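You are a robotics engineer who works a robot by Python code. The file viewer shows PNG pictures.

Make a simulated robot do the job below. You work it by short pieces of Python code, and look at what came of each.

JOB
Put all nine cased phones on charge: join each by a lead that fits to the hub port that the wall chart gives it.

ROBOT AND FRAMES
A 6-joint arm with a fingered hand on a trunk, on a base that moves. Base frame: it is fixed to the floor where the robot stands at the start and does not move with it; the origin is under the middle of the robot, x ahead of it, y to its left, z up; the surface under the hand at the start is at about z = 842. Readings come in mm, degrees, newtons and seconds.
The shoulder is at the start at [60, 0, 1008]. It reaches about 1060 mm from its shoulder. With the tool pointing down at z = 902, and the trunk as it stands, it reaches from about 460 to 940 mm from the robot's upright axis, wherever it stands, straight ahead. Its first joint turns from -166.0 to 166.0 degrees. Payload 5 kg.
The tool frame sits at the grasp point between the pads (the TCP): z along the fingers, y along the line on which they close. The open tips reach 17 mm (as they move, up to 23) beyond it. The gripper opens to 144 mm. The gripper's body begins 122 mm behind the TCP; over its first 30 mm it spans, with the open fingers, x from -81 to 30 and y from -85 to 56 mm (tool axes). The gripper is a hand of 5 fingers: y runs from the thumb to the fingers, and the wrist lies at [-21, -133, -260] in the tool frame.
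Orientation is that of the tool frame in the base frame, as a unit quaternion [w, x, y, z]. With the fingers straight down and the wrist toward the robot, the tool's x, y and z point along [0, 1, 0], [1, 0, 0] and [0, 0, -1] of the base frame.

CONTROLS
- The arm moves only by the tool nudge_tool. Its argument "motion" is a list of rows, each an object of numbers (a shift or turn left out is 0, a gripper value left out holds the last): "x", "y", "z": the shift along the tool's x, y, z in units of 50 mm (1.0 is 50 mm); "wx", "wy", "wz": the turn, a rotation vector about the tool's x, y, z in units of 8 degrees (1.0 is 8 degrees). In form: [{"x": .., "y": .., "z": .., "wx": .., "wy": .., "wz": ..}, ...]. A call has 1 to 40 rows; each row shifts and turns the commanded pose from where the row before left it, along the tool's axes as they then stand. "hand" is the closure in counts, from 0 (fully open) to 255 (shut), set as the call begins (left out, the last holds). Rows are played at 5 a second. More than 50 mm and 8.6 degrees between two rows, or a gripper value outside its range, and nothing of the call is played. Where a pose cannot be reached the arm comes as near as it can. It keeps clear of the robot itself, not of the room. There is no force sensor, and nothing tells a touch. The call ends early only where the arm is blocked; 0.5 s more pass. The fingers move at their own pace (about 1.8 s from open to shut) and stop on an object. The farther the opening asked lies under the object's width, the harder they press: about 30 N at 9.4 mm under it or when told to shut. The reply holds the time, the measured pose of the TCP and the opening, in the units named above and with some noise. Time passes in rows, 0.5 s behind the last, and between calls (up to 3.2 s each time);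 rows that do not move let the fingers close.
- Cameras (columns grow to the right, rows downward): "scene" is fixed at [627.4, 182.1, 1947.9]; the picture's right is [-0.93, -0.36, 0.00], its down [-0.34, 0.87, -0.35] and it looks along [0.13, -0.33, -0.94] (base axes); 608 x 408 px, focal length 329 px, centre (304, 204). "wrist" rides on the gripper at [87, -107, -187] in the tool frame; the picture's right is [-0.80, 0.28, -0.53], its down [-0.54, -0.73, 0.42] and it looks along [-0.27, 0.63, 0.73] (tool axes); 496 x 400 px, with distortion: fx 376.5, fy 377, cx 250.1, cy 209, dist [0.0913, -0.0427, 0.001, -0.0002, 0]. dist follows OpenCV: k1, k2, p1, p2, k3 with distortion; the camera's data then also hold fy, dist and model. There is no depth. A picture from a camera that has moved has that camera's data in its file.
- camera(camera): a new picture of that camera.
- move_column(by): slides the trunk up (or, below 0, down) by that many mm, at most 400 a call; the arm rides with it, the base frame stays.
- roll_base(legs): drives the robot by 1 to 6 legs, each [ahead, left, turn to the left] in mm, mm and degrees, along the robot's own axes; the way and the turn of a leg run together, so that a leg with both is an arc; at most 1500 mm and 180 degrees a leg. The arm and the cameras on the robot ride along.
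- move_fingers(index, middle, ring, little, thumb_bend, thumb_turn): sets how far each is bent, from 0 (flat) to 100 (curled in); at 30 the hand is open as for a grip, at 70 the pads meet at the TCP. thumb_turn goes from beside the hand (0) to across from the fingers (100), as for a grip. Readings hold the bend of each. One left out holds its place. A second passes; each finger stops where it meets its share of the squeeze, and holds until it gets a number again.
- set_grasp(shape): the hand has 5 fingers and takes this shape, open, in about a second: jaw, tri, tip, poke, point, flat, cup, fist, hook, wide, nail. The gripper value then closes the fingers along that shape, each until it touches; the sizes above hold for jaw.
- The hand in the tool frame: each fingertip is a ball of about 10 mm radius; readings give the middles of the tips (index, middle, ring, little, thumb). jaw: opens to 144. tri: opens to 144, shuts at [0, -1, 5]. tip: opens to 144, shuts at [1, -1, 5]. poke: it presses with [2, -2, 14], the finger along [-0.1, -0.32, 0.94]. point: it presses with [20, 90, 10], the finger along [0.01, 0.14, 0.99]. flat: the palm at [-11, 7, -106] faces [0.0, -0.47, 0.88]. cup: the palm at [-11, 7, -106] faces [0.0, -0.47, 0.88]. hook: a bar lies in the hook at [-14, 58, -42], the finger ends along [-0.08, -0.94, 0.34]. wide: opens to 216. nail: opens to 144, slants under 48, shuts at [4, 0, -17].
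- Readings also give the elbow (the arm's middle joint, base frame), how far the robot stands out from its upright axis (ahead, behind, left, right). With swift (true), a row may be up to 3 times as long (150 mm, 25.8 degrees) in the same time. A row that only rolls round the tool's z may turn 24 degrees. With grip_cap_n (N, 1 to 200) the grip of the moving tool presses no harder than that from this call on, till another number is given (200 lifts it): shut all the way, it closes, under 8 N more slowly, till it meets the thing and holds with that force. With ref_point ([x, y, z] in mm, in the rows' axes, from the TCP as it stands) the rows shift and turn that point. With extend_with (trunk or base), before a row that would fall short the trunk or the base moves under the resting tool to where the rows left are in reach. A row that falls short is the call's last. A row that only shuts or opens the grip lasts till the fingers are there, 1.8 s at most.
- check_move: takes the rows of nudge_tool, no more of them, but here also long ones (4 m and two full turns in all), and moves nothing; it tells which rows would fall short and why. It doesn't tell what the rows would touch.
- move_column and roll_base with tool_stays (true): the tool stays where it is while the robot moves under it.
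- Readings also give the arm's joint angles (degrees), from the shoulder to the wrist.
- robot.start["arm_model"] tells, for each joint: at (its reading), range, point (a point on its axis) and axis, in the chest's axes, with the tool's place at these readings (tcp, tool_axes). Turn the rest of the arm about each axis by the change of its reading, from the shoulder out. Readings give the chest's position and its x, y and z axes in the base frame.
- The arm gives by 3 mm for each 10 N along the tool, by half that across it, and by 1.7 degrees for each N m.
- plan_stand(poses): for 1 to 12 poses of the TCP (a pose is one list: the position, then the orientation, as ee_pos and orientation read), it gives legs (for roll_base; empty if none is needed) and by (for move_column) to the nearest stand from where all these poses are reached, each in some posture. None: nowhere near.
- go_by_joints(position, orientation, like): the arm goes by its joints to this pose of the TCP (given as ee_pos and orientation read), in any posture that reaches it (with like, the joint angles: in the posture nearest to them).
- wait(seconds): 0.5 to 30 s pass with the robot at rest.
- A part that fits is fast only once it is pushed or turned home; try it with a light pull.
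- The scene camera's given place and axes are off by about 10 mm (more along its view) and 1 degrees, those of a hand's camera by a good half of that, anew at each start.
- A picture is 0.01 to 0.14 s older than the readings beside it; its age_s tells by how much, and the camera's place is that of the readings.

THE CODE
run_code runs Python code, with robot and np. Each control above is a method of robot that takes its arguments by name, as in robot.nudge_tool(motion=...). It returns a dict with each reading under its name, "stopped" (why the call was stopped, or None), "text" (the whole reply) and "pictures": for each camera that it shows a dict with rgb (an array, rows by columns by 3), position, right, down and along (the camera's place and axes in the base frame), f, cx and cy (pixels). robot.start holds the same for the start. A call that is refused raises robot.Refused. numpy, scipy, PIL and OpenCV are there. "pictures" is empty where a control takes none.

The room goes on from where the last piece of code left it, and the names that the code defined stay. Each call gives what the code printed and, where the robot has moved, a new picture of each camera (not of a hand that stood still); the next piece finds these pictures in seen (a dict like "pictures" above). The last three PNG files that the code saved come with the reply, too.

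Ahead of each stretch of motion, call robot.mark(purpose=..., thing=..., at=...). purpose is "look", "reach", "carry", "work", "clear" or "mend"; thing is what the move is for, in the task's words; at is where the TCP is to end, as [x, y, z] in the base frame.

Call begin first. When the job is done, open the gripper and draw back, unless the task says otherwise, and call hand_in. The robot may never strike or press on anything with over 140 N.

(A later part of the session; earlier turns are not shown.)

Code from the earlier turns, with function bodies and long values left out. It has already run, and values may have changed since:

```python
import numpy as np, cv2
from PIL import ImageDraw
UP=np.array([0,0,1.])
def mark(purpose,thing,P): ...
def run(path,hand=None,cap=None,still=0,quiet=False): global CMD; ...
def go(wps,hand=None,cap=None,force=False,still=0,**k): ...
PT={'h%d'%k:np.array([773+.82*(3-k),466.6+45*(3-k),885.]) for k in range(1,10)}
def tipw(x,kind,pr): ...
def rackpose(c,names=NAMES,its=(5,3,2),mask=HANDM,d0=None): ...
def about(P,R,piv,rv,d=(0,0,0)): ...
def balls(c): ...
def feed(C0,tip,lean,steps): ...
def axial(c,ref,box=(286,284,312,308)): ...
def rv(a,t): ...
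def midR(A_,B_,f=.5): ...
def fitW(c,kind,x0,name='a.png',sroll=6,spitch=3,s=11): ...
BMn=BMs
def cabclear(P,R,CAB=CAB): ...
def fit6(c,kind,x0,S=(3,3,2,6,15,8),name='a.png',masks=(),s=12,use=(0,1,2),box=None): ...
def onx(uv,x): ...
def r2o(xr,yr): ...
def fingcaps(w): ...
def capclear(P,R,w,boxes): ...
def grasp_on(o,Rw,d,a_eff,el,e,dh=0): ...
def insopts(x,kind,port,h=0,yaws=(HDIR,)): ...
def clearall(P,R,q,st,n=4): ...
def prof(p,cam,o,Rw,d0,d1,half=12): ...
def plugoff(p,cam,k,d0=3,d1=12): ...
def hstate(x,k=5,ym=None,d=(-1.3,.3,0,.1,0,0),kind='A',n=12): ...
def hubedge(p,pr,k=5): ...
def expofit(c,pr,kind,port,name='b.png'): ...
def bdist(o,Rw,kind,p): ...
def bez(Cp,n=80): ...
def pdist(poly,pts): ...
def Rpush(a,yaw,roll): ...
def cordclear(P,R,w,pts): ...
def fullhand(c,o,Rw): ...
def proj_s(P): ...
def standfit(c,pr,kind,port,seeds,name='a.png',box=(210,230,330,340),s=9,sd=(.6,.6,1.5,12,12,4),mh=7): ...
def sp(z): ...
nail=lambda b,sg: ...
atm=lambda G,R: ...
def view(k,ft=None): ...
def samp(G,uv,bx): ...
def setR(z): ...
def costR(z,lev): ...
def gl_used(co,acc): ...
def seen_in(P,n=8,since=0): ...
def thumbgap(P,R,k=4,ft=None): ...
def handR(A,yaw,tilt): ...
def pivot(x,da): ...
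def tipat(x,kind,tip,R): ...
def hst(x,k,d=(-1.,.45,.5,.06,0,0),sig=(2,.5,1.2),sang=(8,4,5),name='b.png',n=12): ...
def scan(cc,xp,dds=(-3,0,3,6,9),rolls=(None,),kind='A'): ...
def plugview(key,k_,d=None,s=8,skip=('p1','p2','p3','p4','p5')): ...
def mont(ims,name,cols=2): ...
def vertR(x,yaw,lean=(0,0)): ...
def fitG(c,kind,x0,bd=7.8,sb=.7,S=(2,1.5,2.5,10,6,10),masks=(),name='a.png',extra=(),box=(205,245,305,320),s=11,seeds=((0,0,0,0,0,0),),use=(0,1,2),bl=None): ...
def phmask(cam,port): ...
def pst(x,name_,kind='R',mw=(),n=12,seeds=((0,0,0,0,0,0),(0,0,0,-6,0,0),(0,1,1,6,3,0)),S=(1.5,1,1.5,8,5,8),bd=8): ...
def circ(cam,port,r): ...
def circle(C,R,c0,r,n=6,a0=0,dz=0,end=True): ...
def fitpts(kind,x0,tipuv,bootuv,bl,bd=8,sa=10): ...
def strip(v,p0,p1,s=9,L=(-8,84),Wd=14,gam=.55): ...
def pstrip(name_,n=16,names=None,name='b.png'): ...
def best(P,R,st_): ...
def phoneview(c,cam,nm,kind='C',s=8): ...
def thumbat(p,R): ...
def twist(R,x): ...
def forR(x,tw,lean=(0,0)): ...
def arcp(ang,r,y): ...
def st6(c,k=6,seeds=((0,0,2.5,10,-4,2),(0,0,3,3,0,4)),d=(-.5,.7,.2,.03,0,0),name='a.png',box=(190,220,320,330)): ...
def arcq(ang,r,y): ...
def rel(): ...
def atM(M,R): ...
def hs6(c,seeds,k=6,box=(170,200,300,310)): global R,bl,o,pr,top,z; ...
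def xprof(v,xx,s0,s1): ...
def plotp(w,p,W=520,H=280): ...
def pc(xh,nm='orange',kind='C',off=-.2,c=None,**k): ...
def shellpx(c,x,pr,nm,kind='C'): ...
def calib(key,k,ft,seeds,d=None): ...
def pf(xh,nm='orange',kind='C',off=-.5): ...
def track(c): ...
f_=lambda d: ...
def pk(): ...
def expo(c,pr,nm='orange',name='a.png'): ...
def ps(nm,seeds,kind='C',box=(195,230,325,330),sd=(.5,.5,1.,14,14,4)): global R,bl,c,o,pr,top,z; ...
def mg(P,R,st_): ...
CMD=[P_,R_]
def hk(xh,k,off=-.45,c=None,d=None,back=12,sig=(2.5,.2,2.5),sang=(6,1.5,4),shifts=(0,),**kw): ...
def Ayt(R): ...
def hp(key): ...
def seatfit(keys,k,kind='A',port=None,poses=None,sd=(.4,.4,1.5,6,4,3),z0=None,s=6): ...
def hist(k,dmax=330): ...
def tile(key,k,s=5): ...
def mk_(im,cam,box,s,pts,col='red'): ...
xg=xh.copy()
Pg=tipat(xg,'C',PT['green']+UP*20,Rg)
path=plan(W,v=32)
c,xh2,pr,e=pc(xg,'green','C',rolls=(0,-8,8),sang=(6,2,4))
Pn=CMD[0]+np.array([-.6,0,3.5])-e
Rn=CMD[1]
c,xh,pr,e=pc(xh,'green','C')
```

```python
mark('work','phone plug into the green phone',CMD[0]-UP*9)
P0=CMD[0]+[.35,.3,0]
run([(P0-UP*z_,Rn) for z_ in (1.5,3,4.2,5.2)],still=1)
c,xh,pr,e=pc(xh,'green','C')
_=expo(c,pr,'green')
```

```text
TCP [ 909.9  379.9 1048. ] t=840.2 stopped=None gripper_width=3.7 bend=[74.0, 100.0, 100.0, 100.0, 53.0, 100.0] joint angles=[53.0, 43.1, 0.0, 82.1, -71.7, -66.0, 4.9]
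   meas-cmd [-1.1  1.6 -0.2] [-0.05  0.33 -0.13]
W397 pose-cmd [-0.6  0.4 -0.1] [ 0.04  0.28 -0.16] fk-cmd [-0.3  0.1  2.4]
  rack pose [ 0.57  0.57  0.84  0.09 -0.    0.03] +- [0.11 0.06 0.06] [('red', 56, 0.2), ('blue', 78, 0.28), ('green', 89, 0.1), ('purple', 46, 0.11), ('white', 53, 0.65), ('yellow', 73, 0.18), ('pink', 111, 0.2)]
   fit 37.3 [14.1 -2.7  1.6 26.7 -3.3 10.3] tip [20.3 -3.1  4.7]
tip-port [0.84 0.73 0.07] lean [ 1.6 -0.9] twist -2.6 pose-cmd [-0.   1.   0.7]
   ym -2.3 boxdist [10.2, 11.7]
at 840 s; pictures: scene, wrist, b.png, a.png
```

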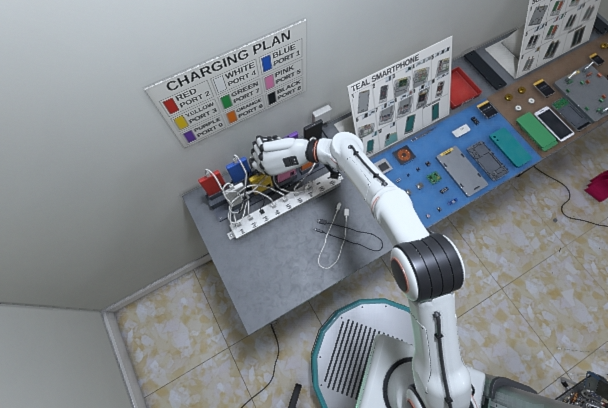

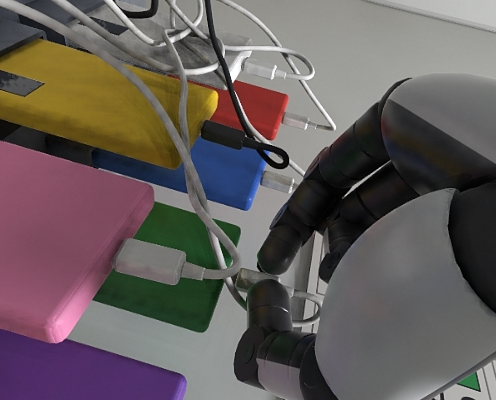

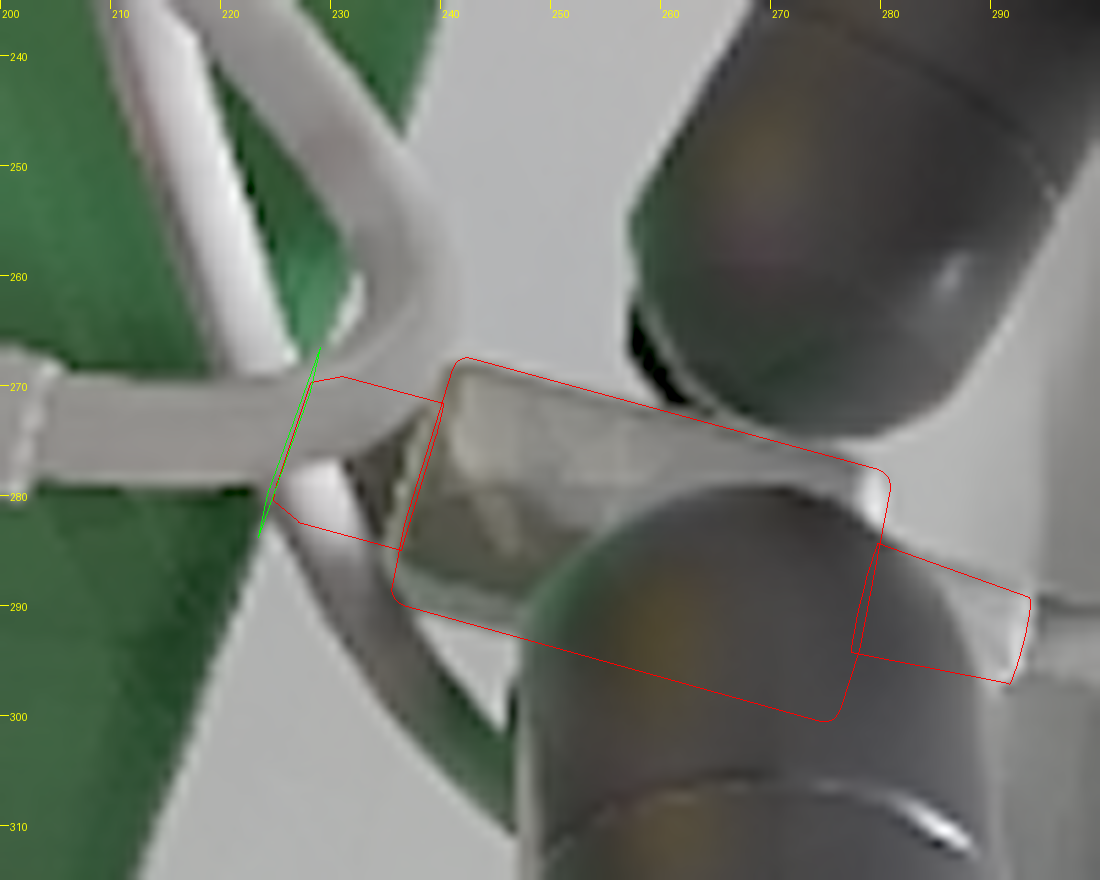

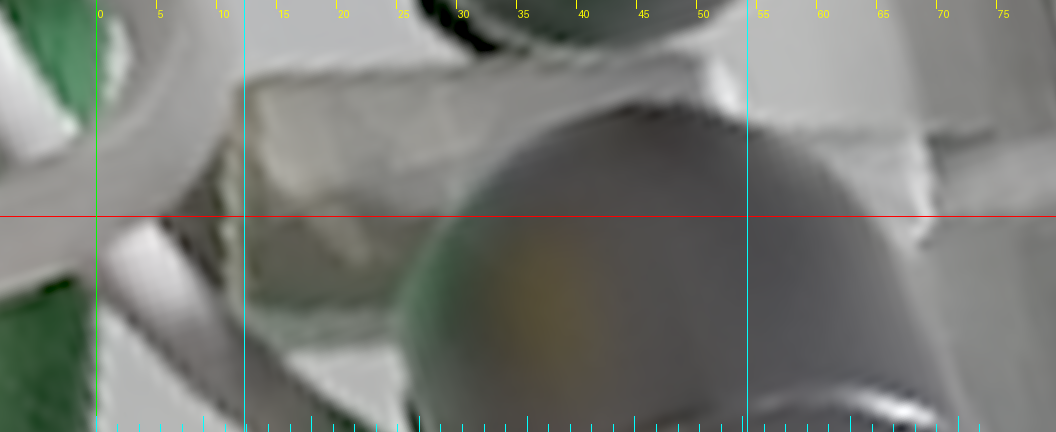

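```python
P1=CMD[0]+[-.2,-.3,0]
run([(P1-UP*z_,Rn) for z_ in (.9,1.7)],still=1)
c,xh,pr,e=pc(xh,'green','C')
_=expo(c,pr,'green')
```

```text
TCP [ 909.8  378.8 1047.9] t=840.9 stopped=None gripper_width=3.4 bend=[74.0, 100.0, 100.0, 100.0, 53.0, 100.0] joint angles=[53.0, 43.2, 0.0, 82.1, -71.6, -66.1, 4.7]
   meas-cmd [-1.   0.9  1.4] [ 0.02  0.09 -0.28]
W398 pose-cmd [-0.4  0.1  1.1] [ 0.03  0.12 -0.23] fk-cmd [-0.2  0.7  3.2]
  rack pose [0.33 0.78 0.73 0.1  0.05 0.1 ] +- [0.11 0.06 0.06] [('red', 55, 0.29), ('blue', 77, 0.22), ('green', 90, 0.09), ('purple', 45, 0.12), ('white', 53, 0.43), ('yellow', 74, 0.18), ('pink', 113, 0.2)]
   fit 37.0 [14.2 -2.7  1.4 27.7 -3.6 10.5] tip [20.3 -3.2  4.6]
tip-port [ 0.53  0.23 -0.51] lean [ 2.7 -1.1] twist -2.8 pose-cmd [-0.1  0.9  1.9]
   ym -2.3 boxdist [9.8, 11.4]
at 841 s; pictures: scene, wrist, b.png, a.png
```

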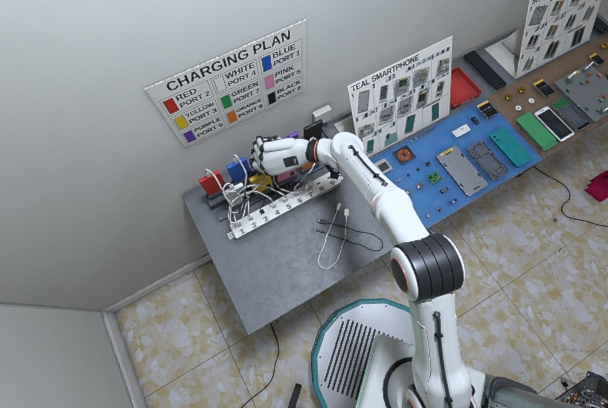

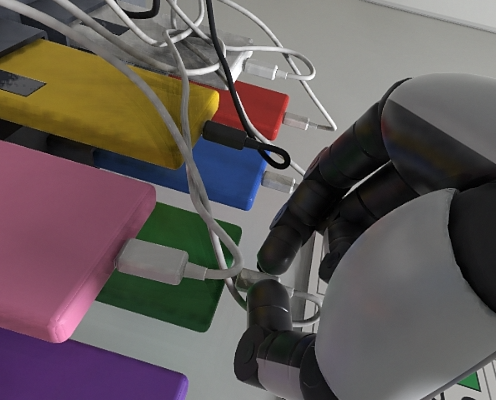

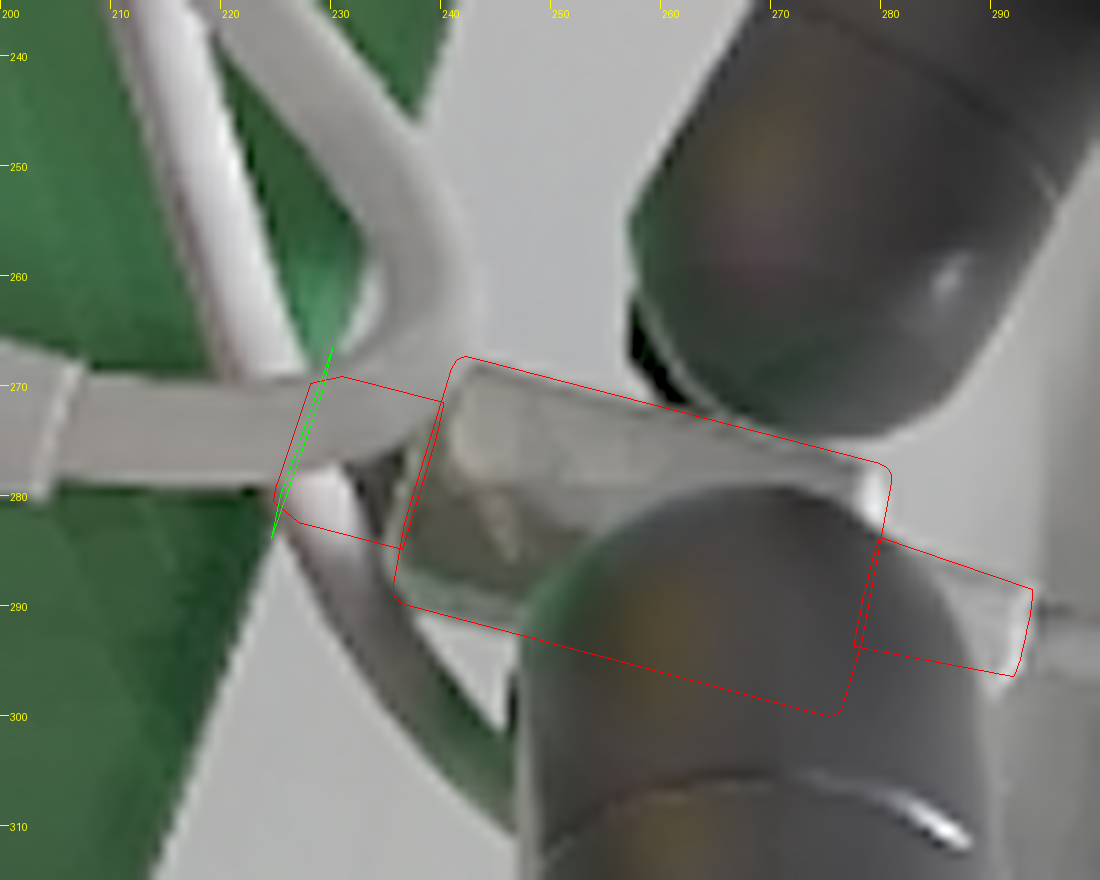

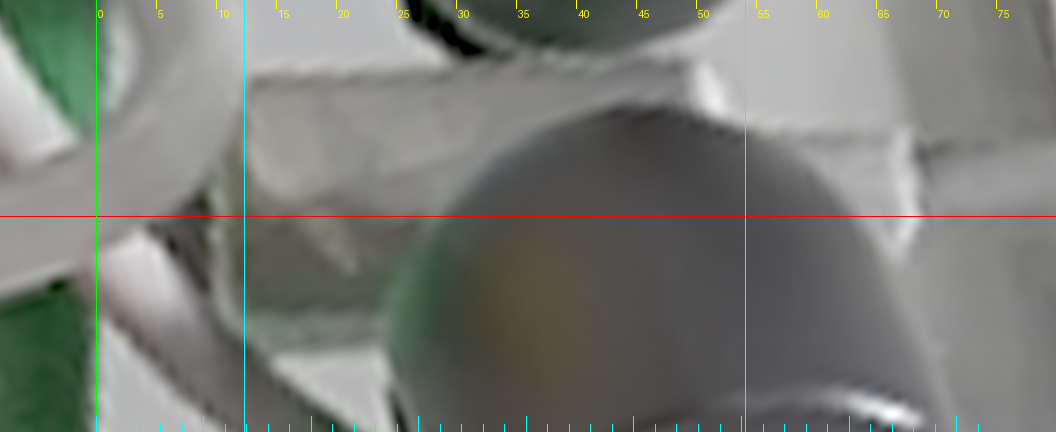

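```python
piv=tipw(xh,'C',CMD); Pb,Rb=CMD[0].copy(),CMD[1].copy()
run([about(Pb,Rb,piv,(0,0,a),(dx,dy,-dz)) for a,dx,dy,dz in ((2,-.1,0,.2),(4,-.3,0,.6),(2.5,-.4,-.1,1.2))],still=1)
c,xh,pr,e=pc(xh,'green','C')
_=expo(c,pr,'green')
```

```text
TCP [ 909.7  378.7 1047.5] t=841.8 stopped=None gripper_width=3.4 bend=[74.0, 100.0, 100.0, 100.0, 53.0, 100.0] joint angles=[53.8, 44.9, 0.0, 79.4, -73.0, -69.8, 7.2]
   meas-cmd [-0.6  0.7  2.2] [0.04 0.13 0.21]
W399 pose-cmd [-0.3  0.1  2.2] [0.05 0.13 0.24] fk-cmd [-0.4 -0.2  2.7]
  rack pose [-0.28  0.7  -0.12  0.17  0.03  0.12] +- [0.1  0.06 0.06] [('red', 54, 0.32), ('blue', 73, 0.35), ('green', 87, 0.16), ('purple', 62, 0.07), ('white', 49, 1.05), ('yellow', 69, 0.39), ('pink', 104, 0.2)]
   fit 40.2 [13.4 -2.8  1.3 27.7 -4.2 10.9] tip [19.5 -3.3  4.5]
tip-port [-0.02 -0.13 -0.65] lean [ 2.9 -1.4] twist -0.3 pose-cmd [-0.6  0.8  2.1]
   ym -2.4 boxdist [10.0, 11.4]
at 842 s; pictures: scene, wrist, b.png, a.png
```

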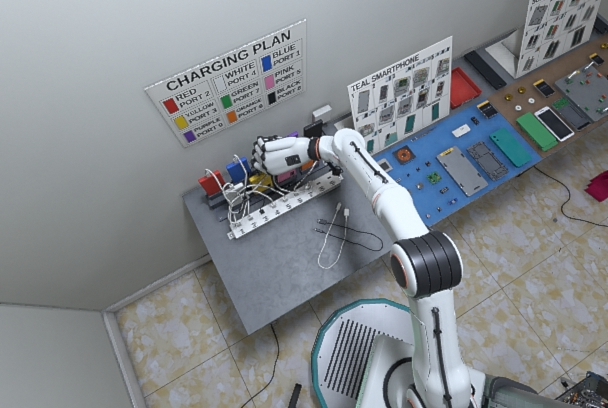

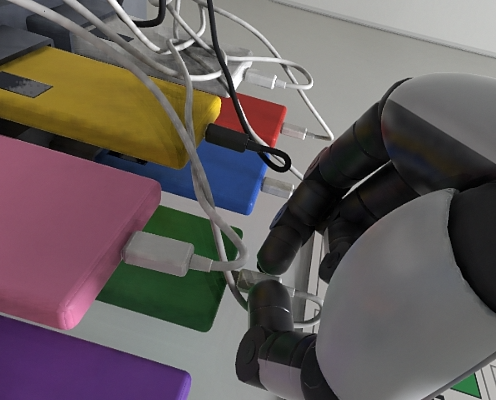

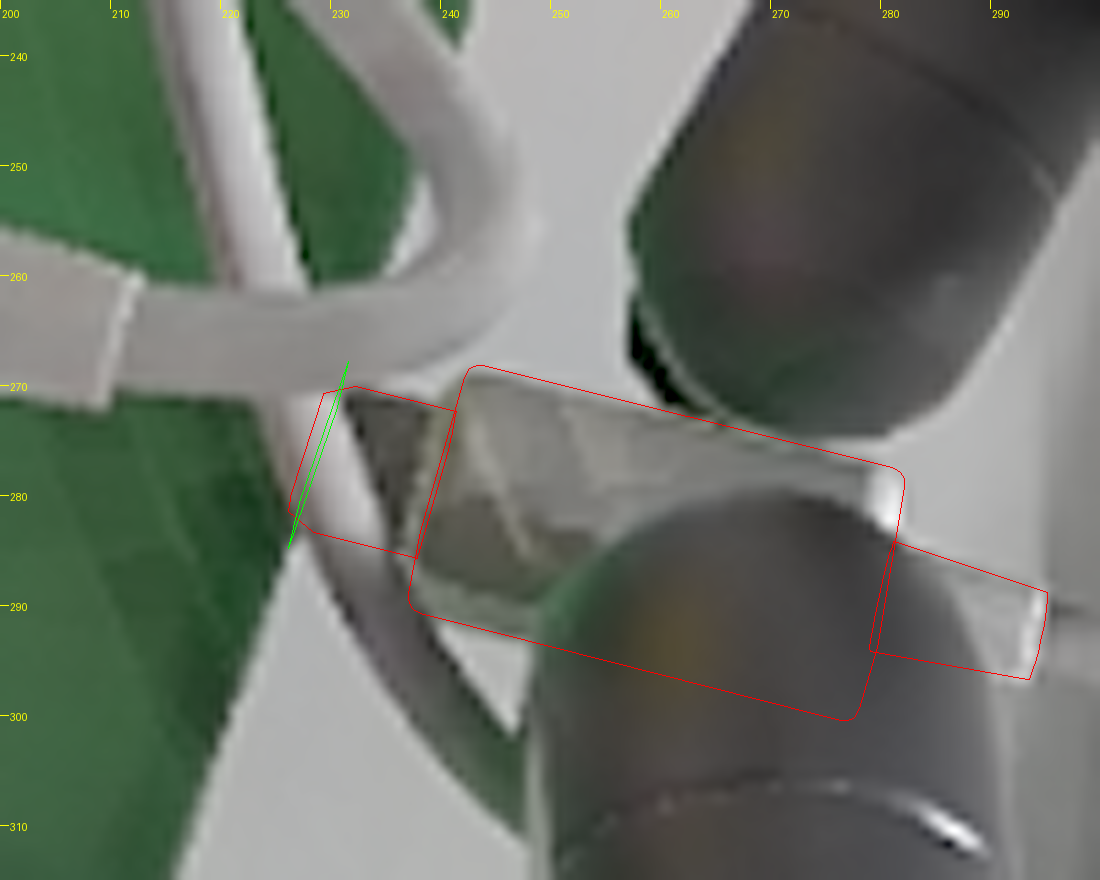

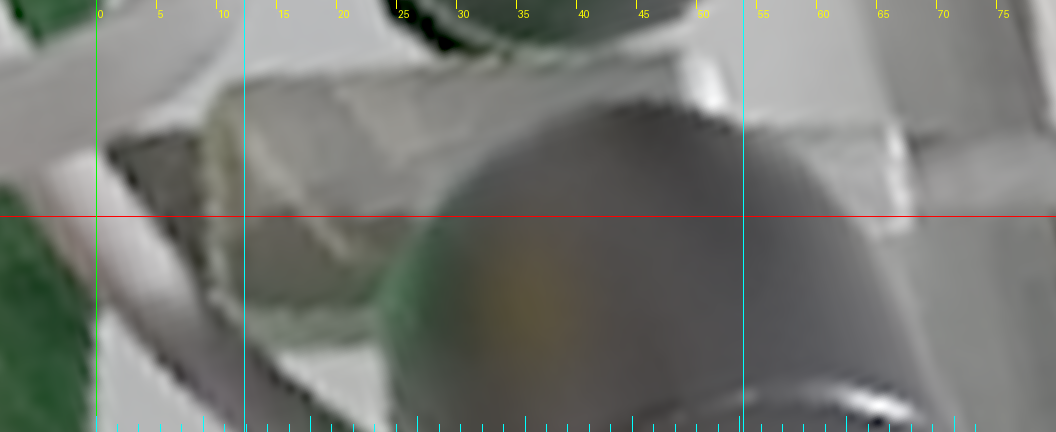

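```python
Pb,Rb=CMD[0].copy(),CMD[1].copy(); piv=tipw(xh,'C',CMD)
run([about(Pb,Rb,piv,(0,a,0),d) for a,d in ((0,(0,0,2.5)),(.8,(-.1,-.2,4.8)),(1.5,(-.3,-.6,5.2)))],still=1)
c,xh,pr,e=pc(xh,'green','C'); print(balls(c).round(1))
mont([plotp(*xprof(c,xh,1.5,5)),plotp(*xprof(c,xh,-7,-1.5))],'a.png')
```

```text
TCP [ 909.   379.9 1049.9] t=842.8 stopped=None gripper_width=2.1 bend=[74.0, 100.0, 100.0, 100.0, 53.0, 100.0] joint angles=[53.8, 44.6, 0.0, 78.5, -74.8, -69.8, 10.1]
   meas-cmd [-1.5  2.5 -0.5] [0.26 0.19 0.21]
W400 pose-cmd [-0.9  1.3 -0.2] [0.25 0.17 0.18] fk-cmd [-0.9 -0.1  2.1]
  rack pose [ 0.25 -0.6  -0.09  0.08  0.01  0.09] +- [0.1  0.07 0.06] [('red', 55, 0.36), ('blue', 74, 0.25), ('green', 89, 0.14), ('purple', 63, 0.1), ('white', 48, 0.58), ('yellow', 70, 0.34), ('pink', 113, 0.27)]
   fit 48.2 [14.2 -3.4  0.6 25.3 -3.7 11.6] tip [20.5 -3.9  3.6]
tip-port [-1.52 -1.53  1.64] lean [-1.  -1.2] twist -0.8 pose-cmd [-0.6  0.7 -0.3]
   ym -3.0 boxdist [10.0, 10.5]
[[  4.6   9.8 -14.8]
 [  2.1 -15.5 -17. ]]
at 843 s; pictures: scene, wrist, b.png, a.png
```

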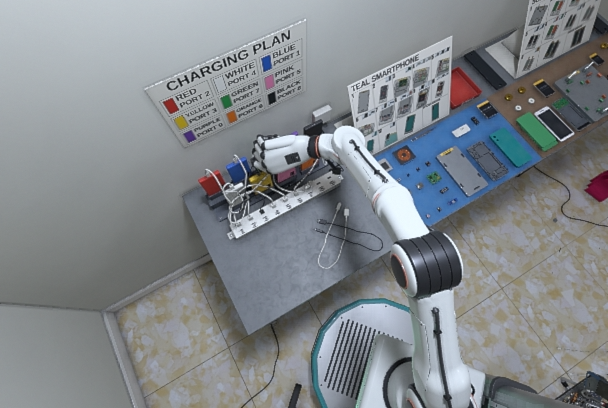

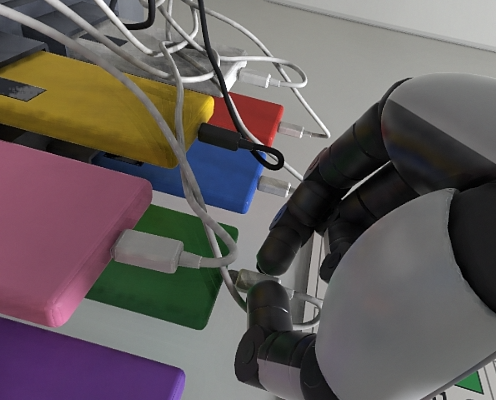

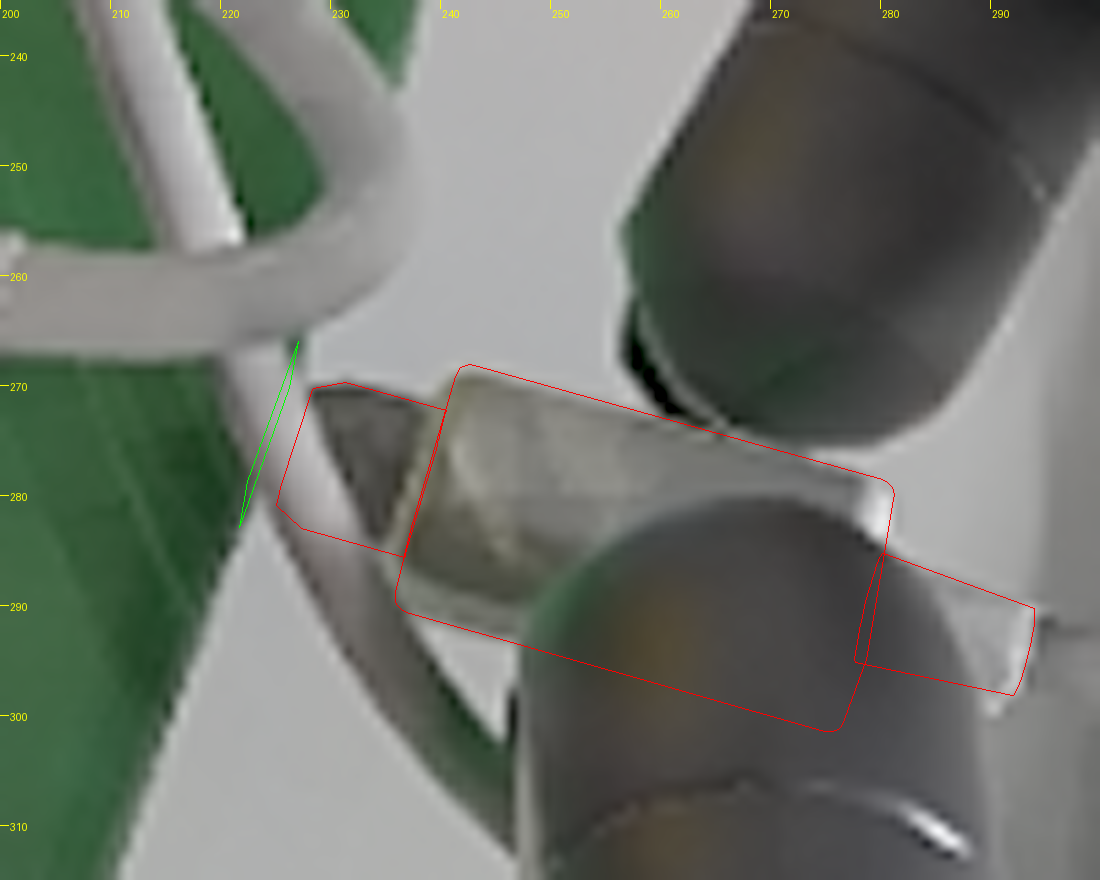

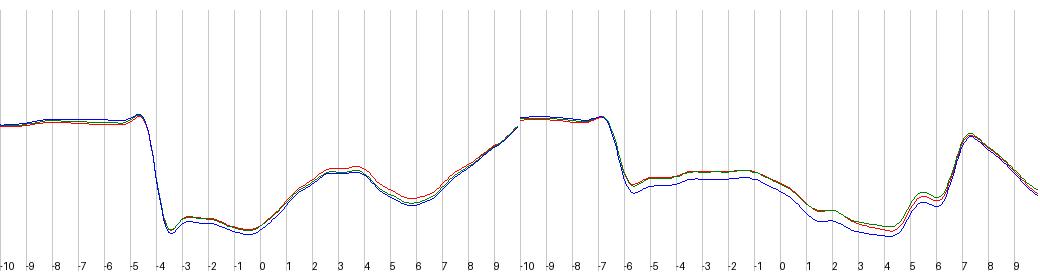

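```python
Pb,Rb=CMD[0].copy(),CMD[1].copy()
run([(Pb+d,Rb) for d in ((.6,.9,-.5),(.6,.9,-1.6))],still=1)
c,xh,pr,e=pc(xh,'green','C'); print(balls(c).round(1))
```

```text
TCP [ 910.4  379.8 1048.4] t=843.8 stopped=None gripper_width=2.1 bend=[74.0, 100.0, 100.0, 100.0, 53.0, 100.0] joint angles=[53.6, 44.9, 0.0, 78.3, -74.7, -69.6, 10.0]
   meas-cmd [-0.7  1.4 -0.4] [ 0.27 -0.09  0.15]
W401 pose-cmd [-0.3  0.9  0.3] [0.23 0.06 0.14] fk-cmd [-0.2  1.   1.6]
  rack pose [ 0.11  0.18 -0.22  0.09  0.07  0.14] +- [0.1  0.06 0.06] [('red', 56, 0.3), ('blue', 75, 0.42), ('green', 91, 0.17), ('purple', 62, 0.09), ('white', 48, 0.82), ('yellow', 71, 0.41), ('pink', 101, 0.2)]
   fit 44.5 [13.8 -3.5  0.6 22.5 -4.5 11.8] tip [20.2 -4.   3.2]
tip-port [-0.64 -0.44  0.79] lean [-3.6 -2.5] twist -0.7 pose-cmd [-0.2  1.1  0.1]
   ym -3.0 boxdist [10.6, 11.2]
[[  4.6   9.8 -14.8]
 [  1.8 -15.4 -17. ]]
at 844 s; pictures: scene, wrist, b.png
```

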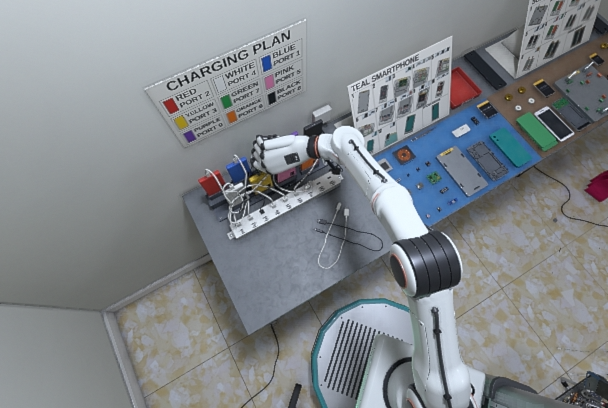

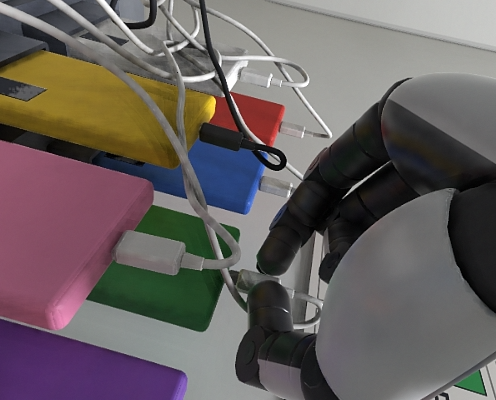

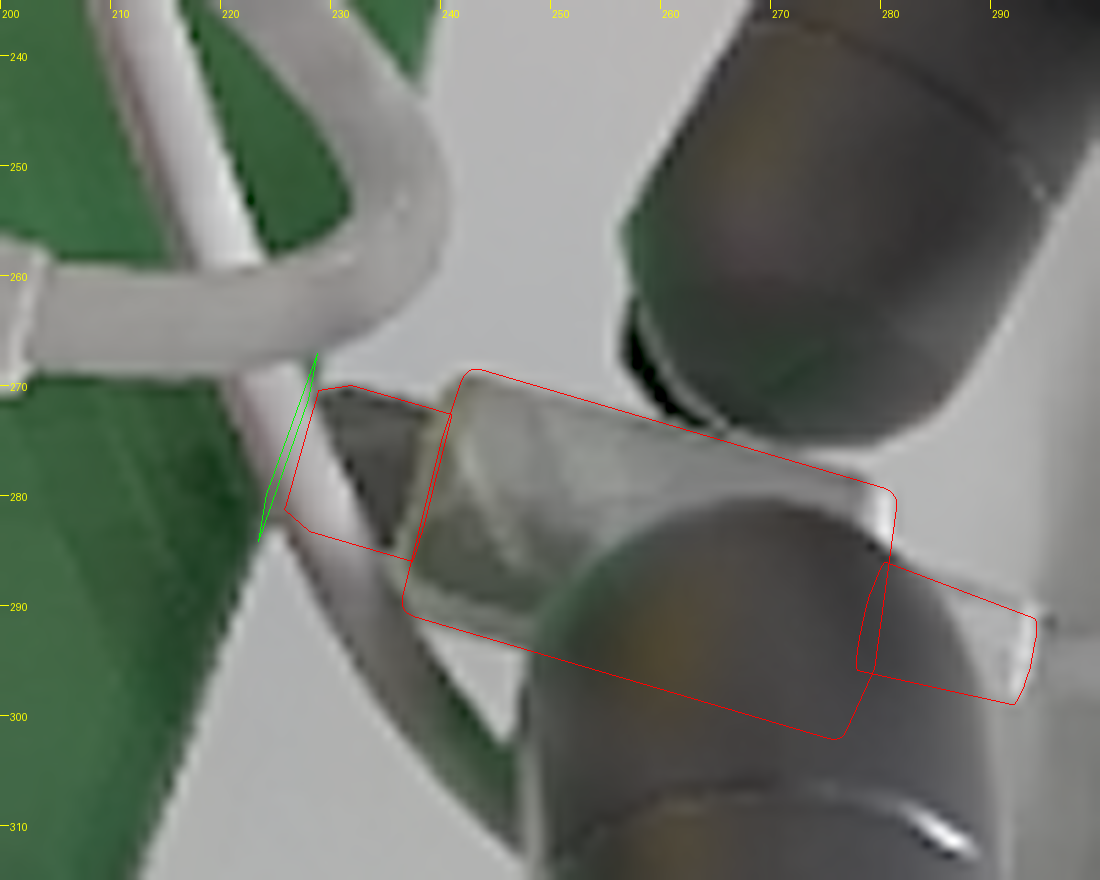

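```python
Pb,Rb=CMD[0].copy(),CMD[1].copy()
run([(Pb+d,Rb) for d in ((-.1,0,-1.2),(-.1,0,-2.4),(-.1,0,-3.4))],still=1)
c,xh,pr,e=pc(xh,'green','C'); print(balls(c).round(1))
_=expo(c,pr,'green')
```

```text
TCP [ 910.2  379.  1047.8] t=844.9 stopped=None gripper_width=2.2 bend=[74.0, 100.0, 100.0, 100.0, 53.0, 100.0] joint angles=[53.7, 45.0, 0.0, 78.5, -74.5, -69.7, 9.7]
   meas-cmd [-0.8  0.7  2.4] [0.25 0.07 0.32]
W402 pose-cmd [-1.2  0.7  1.2] [0.25 0.12 0.29] fk-cmd [-1.   0.1  2.7]
  rack pose [ 0.44 -0.23  0.3   0.11  0.01  0.02] +- [0.1  0.06 0.06] [('red', 54, 0.24), ('blue', 74, 0.38), ('green', 89, 0.15), ('purple', 61, 0.08), ('white', 48, 1.45), ('yellow', 69, 0.35), ('pink', 102, 0.16)]
   fit 42.2 [13.  -3.3  0.8 24.6 -4.6 11.8] tip [19.2 -3.9  3.6]
tip-port [-0.54 -0.75 -0.47] lean [-1.5 -2.2] twist -0.9 pose-cmd [-0.8  0.5  1.5]
   ym -2.8 boxdist [10.6, 11.0]
[[  4.5  10.  -14.8]
 [  1.7 -15.2 -17. ]]
at 845 s; pictures: scene, wrist, b.png, a.png
```

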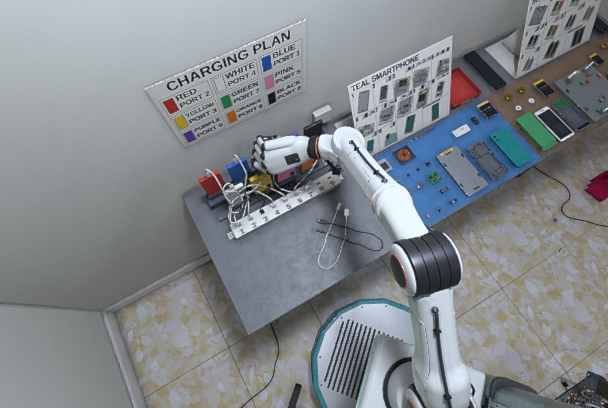

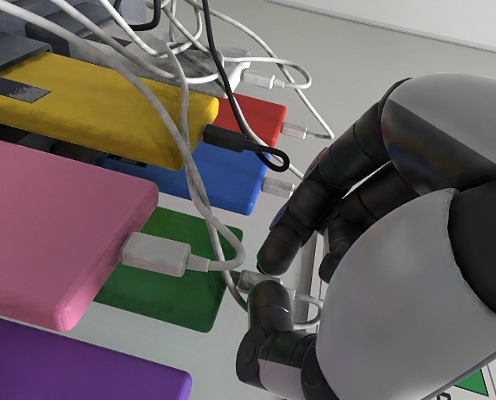

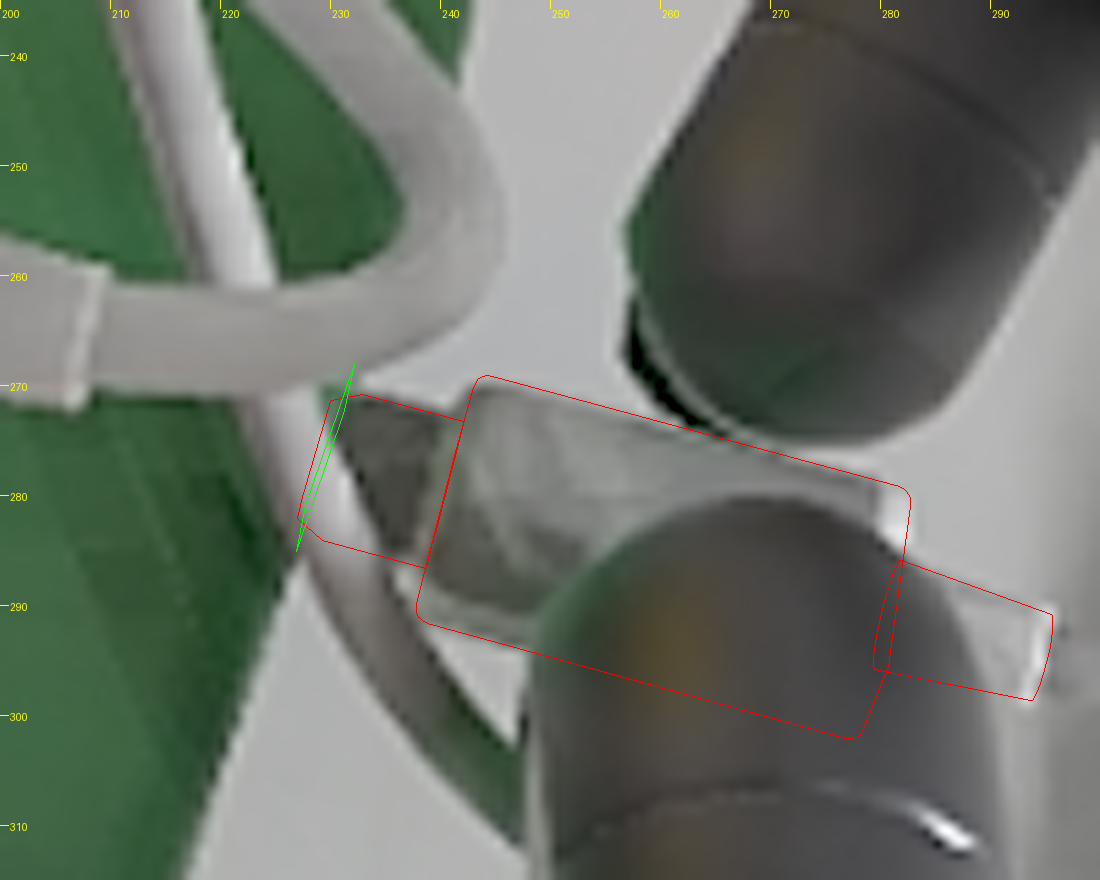

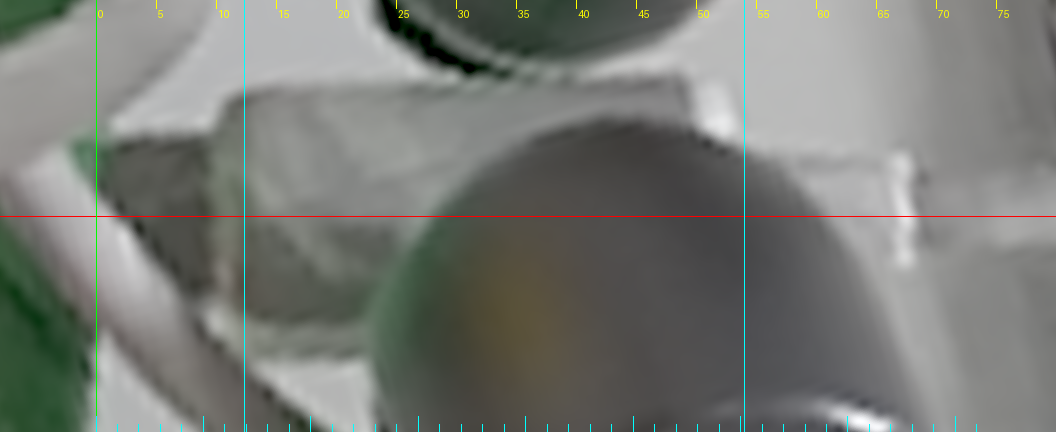

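```python
import io,contextlib
ims=[]
for i in range(341,374):
    key='W%d'%i; v=view(key)
    with contextlib.redirect_stdout(io.StringIO()): p_=rackpose(v)
    m=p_[0]+p_[1]@BMn-PT['orange']
    im=expo(v,p_,'orange',None).resize((422,173)); ImageDraw.Draw(im).text((120,150),'%s %s'%(key,m.round(1)),fill='yellow'); ims.append(im)
mont(ims[:18],'a.png',3); mont(ims[18:],'b.png',3)
```

```text
at 845 s; pictures: a.png, b.png
```

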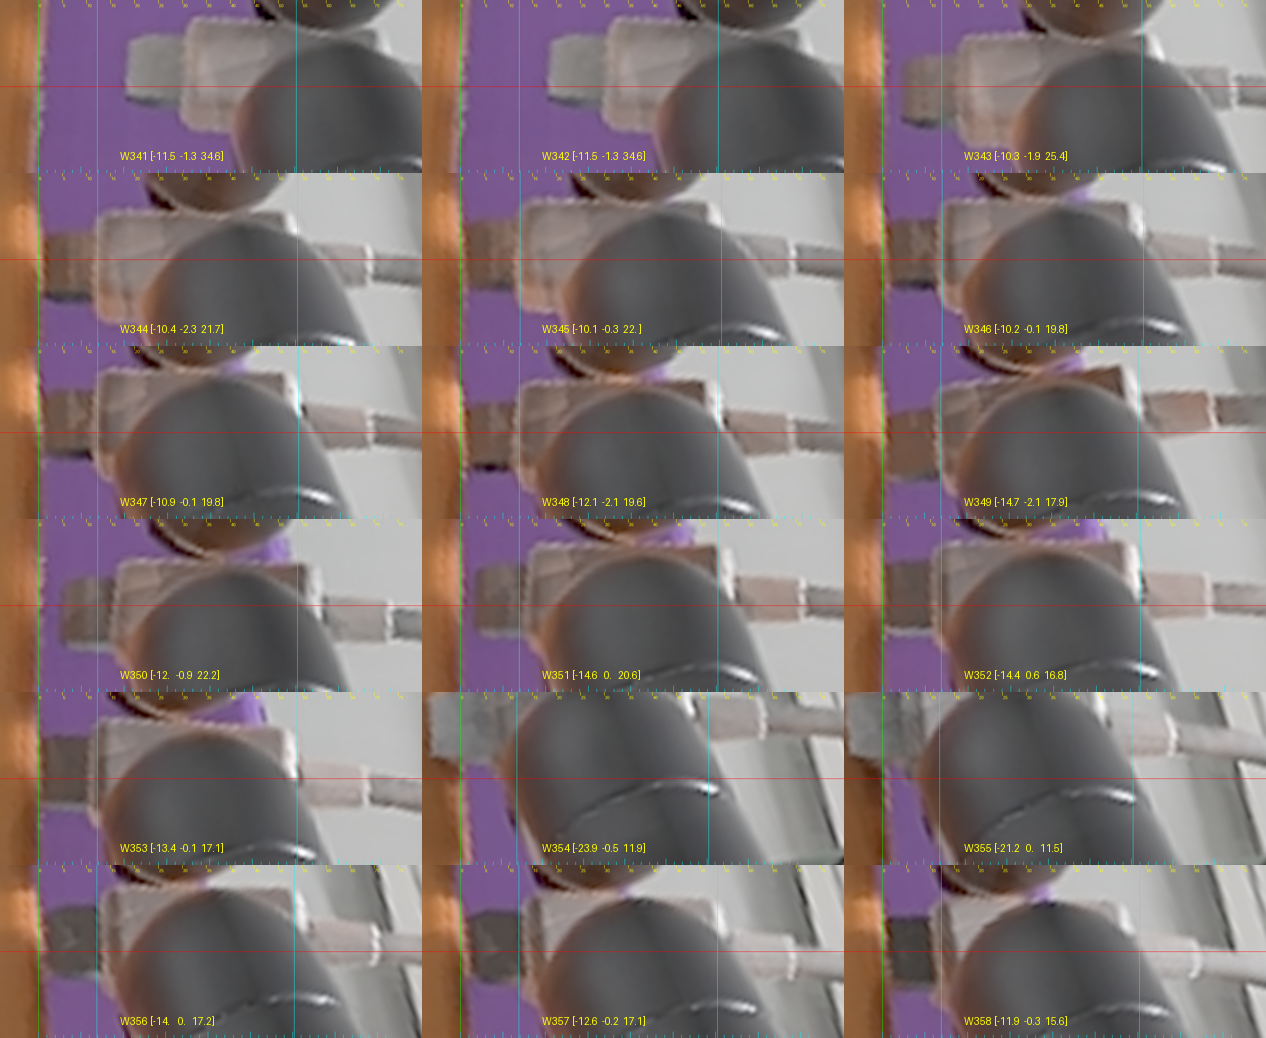

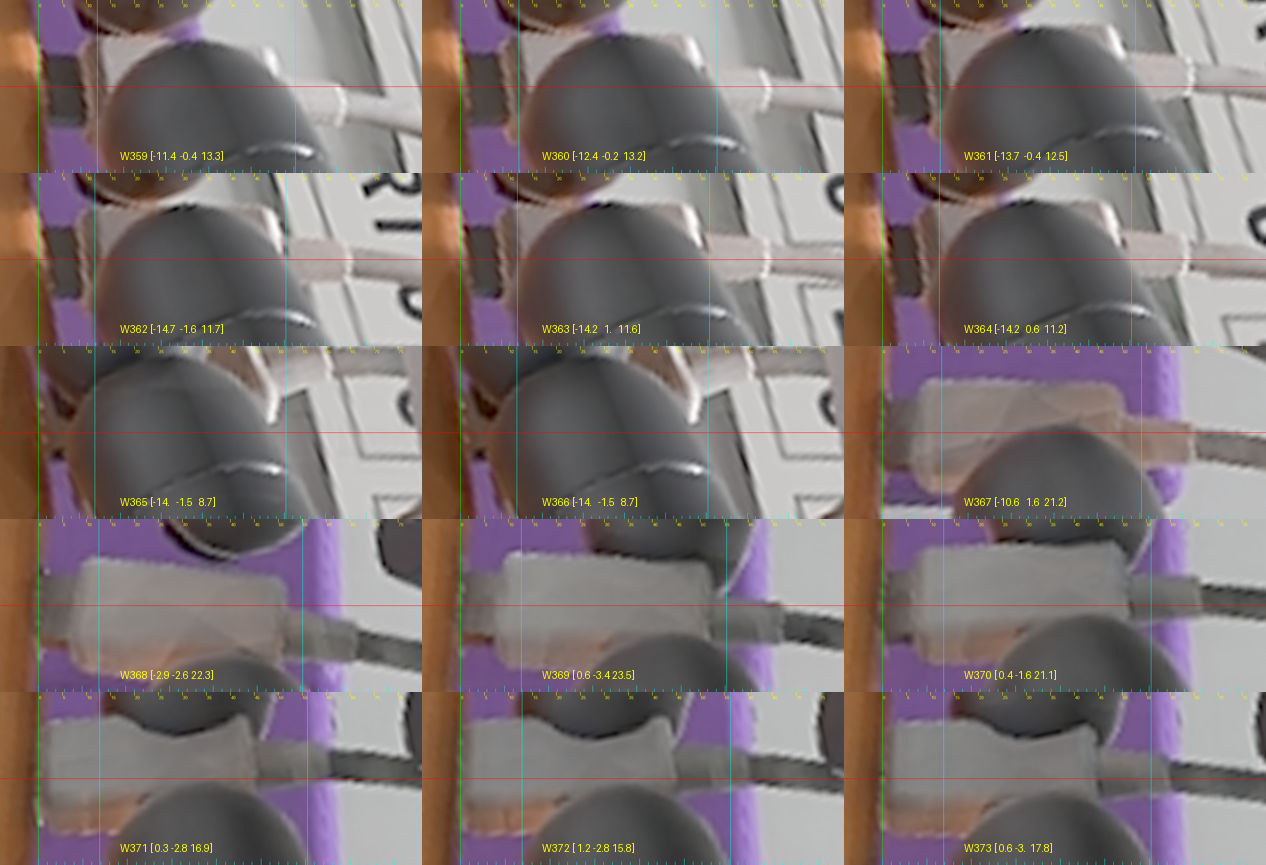

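```python
piv=tipw(xh,'C',CMD); Pb,Rb=CMD[0].copy(),CMD[1].copy()
run([about(Pb,Rb,piv,(0,0,a),(dx,dy,-dz)) for a,dx,dy,dz in ((-3,.1,.1,0),(-6,.2,.2,.2),(-8,.2,.3,.6))],still=1)
c,xh,pr,e=pc(xh,'green','C'); print(balls(c).round(1))
_=expo(c,pr,'green')
```

```text
TCP [ 910.5  378.9 1047.3] t=845.8 stopped=None gripper_width=2.1 bend=[74.0, 100.0, 100.0, 100.0, 53.0, 100.0] joint angles=[51.6, 40.8, 0.0, 86.0, -69.3, -59.7, 2.0]
   meas-cmd [-1.1  0.9  2.5] [ 0.21 -0.18  0.18]
W403 pose-cmd [-1.   0.5  1.7] [ 0.2  -0.17  0.18] fk-cmd [-1.   0.3  3.3]
  rack pose [-0.17  0.48 -0.08  0.08 -0.03  0.09] +- [0.11 0.05 0.06] [('red', 57, 0.12), ('blue', 82, 0.12), ('green', 92, 0.09), ('purple', 40, 0.05), ('white', 73, 0.39), ('yellow', 113, 0.27), ('pink', 113, 0.16)]
   fit 42.8 [12.4 -3.4  1.3 24.9 -5.9 11.9] tip [18.7 -4.1  4.2]
tip-port [ 0.16 -0.26 -0.74] lean [-1.2 -3.3] twist -9.0 pose-cmd [-1.1  0.9  1.6]
   ym -2.8 boxdist [11.0, 12.2]
[[  4.5  10.  -14.8]
 [  1.7 -15.5 -17.5]]
at 846 s; pictures: scene, wrist, b.png, a.png
```

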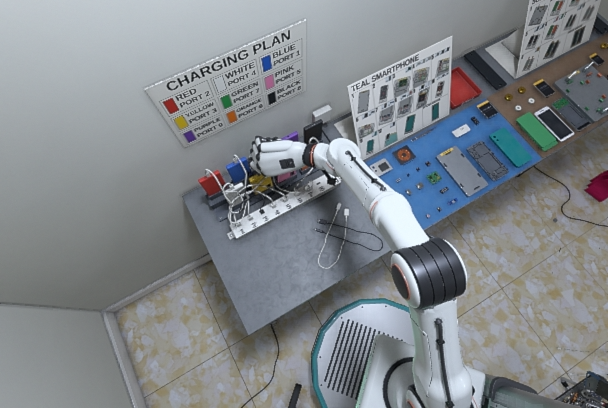

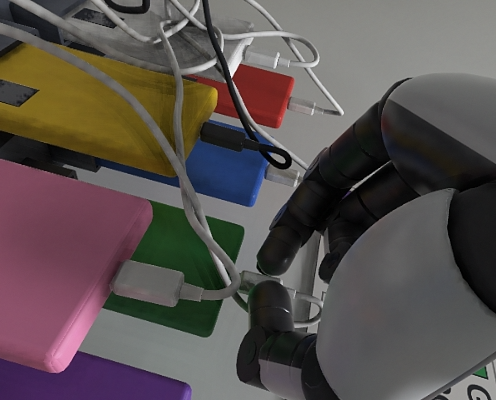

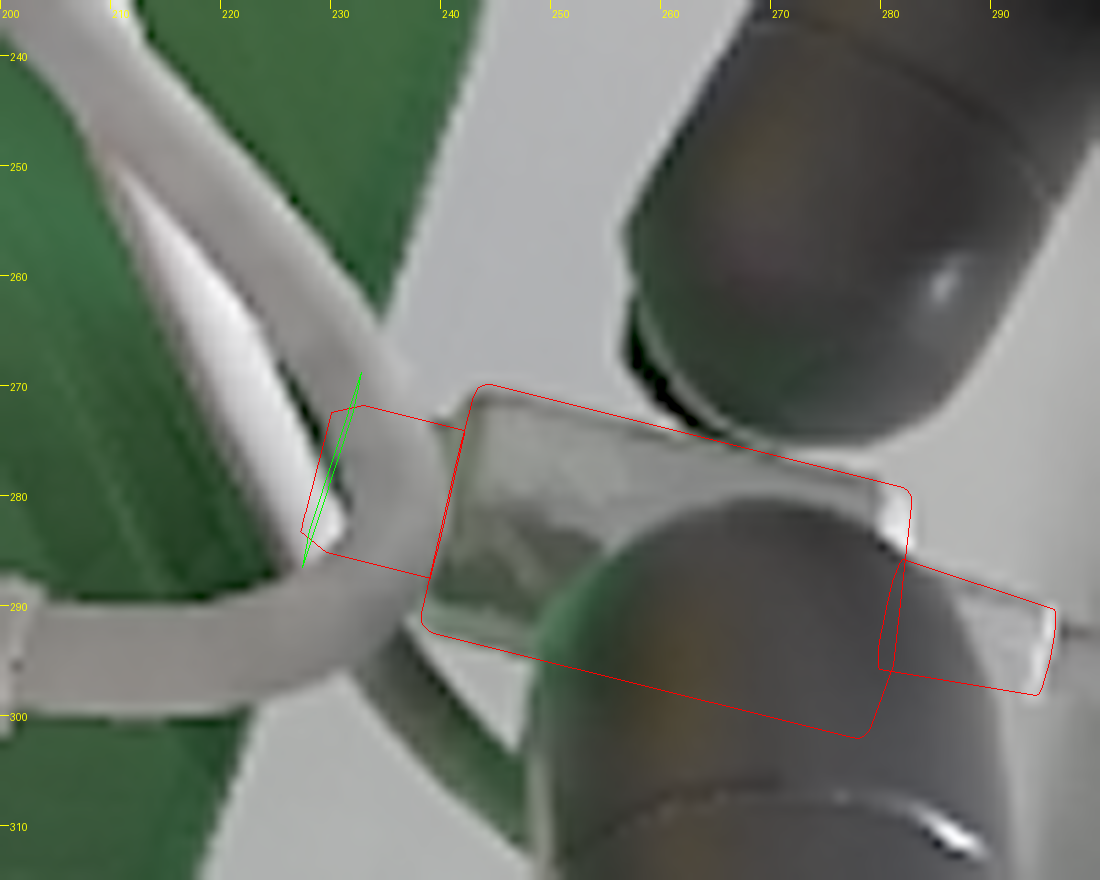

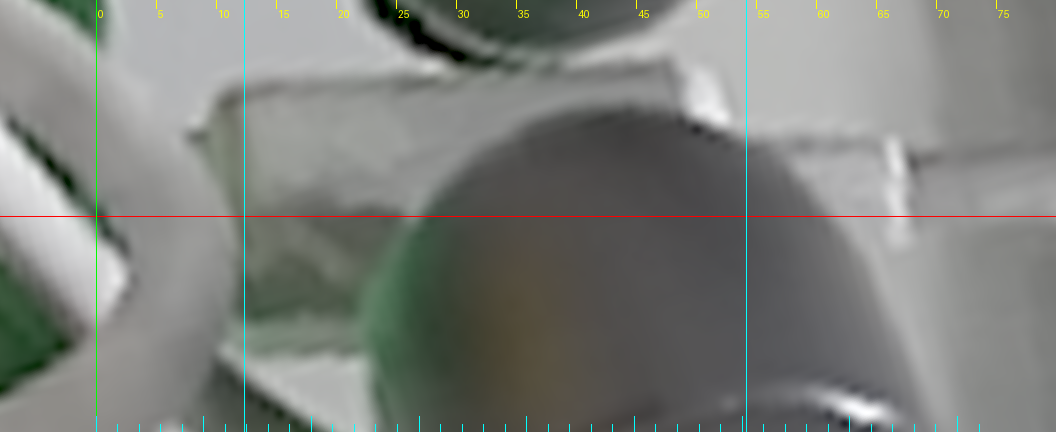

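```python
piv=tipw(xh,'C',CMD); Pb,Rb=CMD[0].copy(),CMD[1].copy()
run([about(Pb,Rb,piv,(b,0,a),(dx,dy,-dz)) for a,b,dx,dy,dz in ((2.5,.3,.1,-.2,.7),(5,.6,.2,-.4,1.4),(7,1,.3,-.5,2.1),(5.5,1,.3,-.5,2.6))],still=1)
c,xh,pr,e=pc(xh,'green','C'); print(balls(c).round(1))
_=expo(c,pr,'green')
```

```text
TCP [ 910.6  378.7 1043.7] t=847.0 stopped=None gripper_width=2.0 bend=[74.0, 100.0, 100.0, 100.0, 53.0, 100.0] joint angles=[53.3, 44.2, 0.0, 80.8, -72.4, -67.2, 7.5]
   meas-cmd [-1.1  1.1  1.5] [0.05 0.06 0.2 ]
W404 pose-cmd [-1.6  0.2  1.2] [-0.01  0.08  0.22] fk-cmd [-1.3  0.3  2.2]
  rack pose [ 0.74  0.45 -0.92  0.06  0.03  0.05] +- [0.11 0.06 0.06] [('red', 54, 0.25), ('blue', 74, 0.23), ('green', 87, 0.09), ('purple', 44, 0.14), ('white', 51, 0.81), ('yellow', 71, 0.19), ('pink', 116, 0.17)]
   fit 31.6 [ 8.9 -3.2 -0.4 19.8 -4.1 11.5] tip [15.4 -3.7  1.9]
tip-port [ 0.09 -0.96 -0.66] lean [-6.5 -1.6] twist -2.7 pose-cmd [-0.8  0.7  0.3]
   ym -2.8 boxdist [11.5, 11.4]
[[  4.9   8.9 -14.8]
 [  2.4 -14.  -17. ]]
at 848 s; pictures: scene, wrist, b.png, a.png
```

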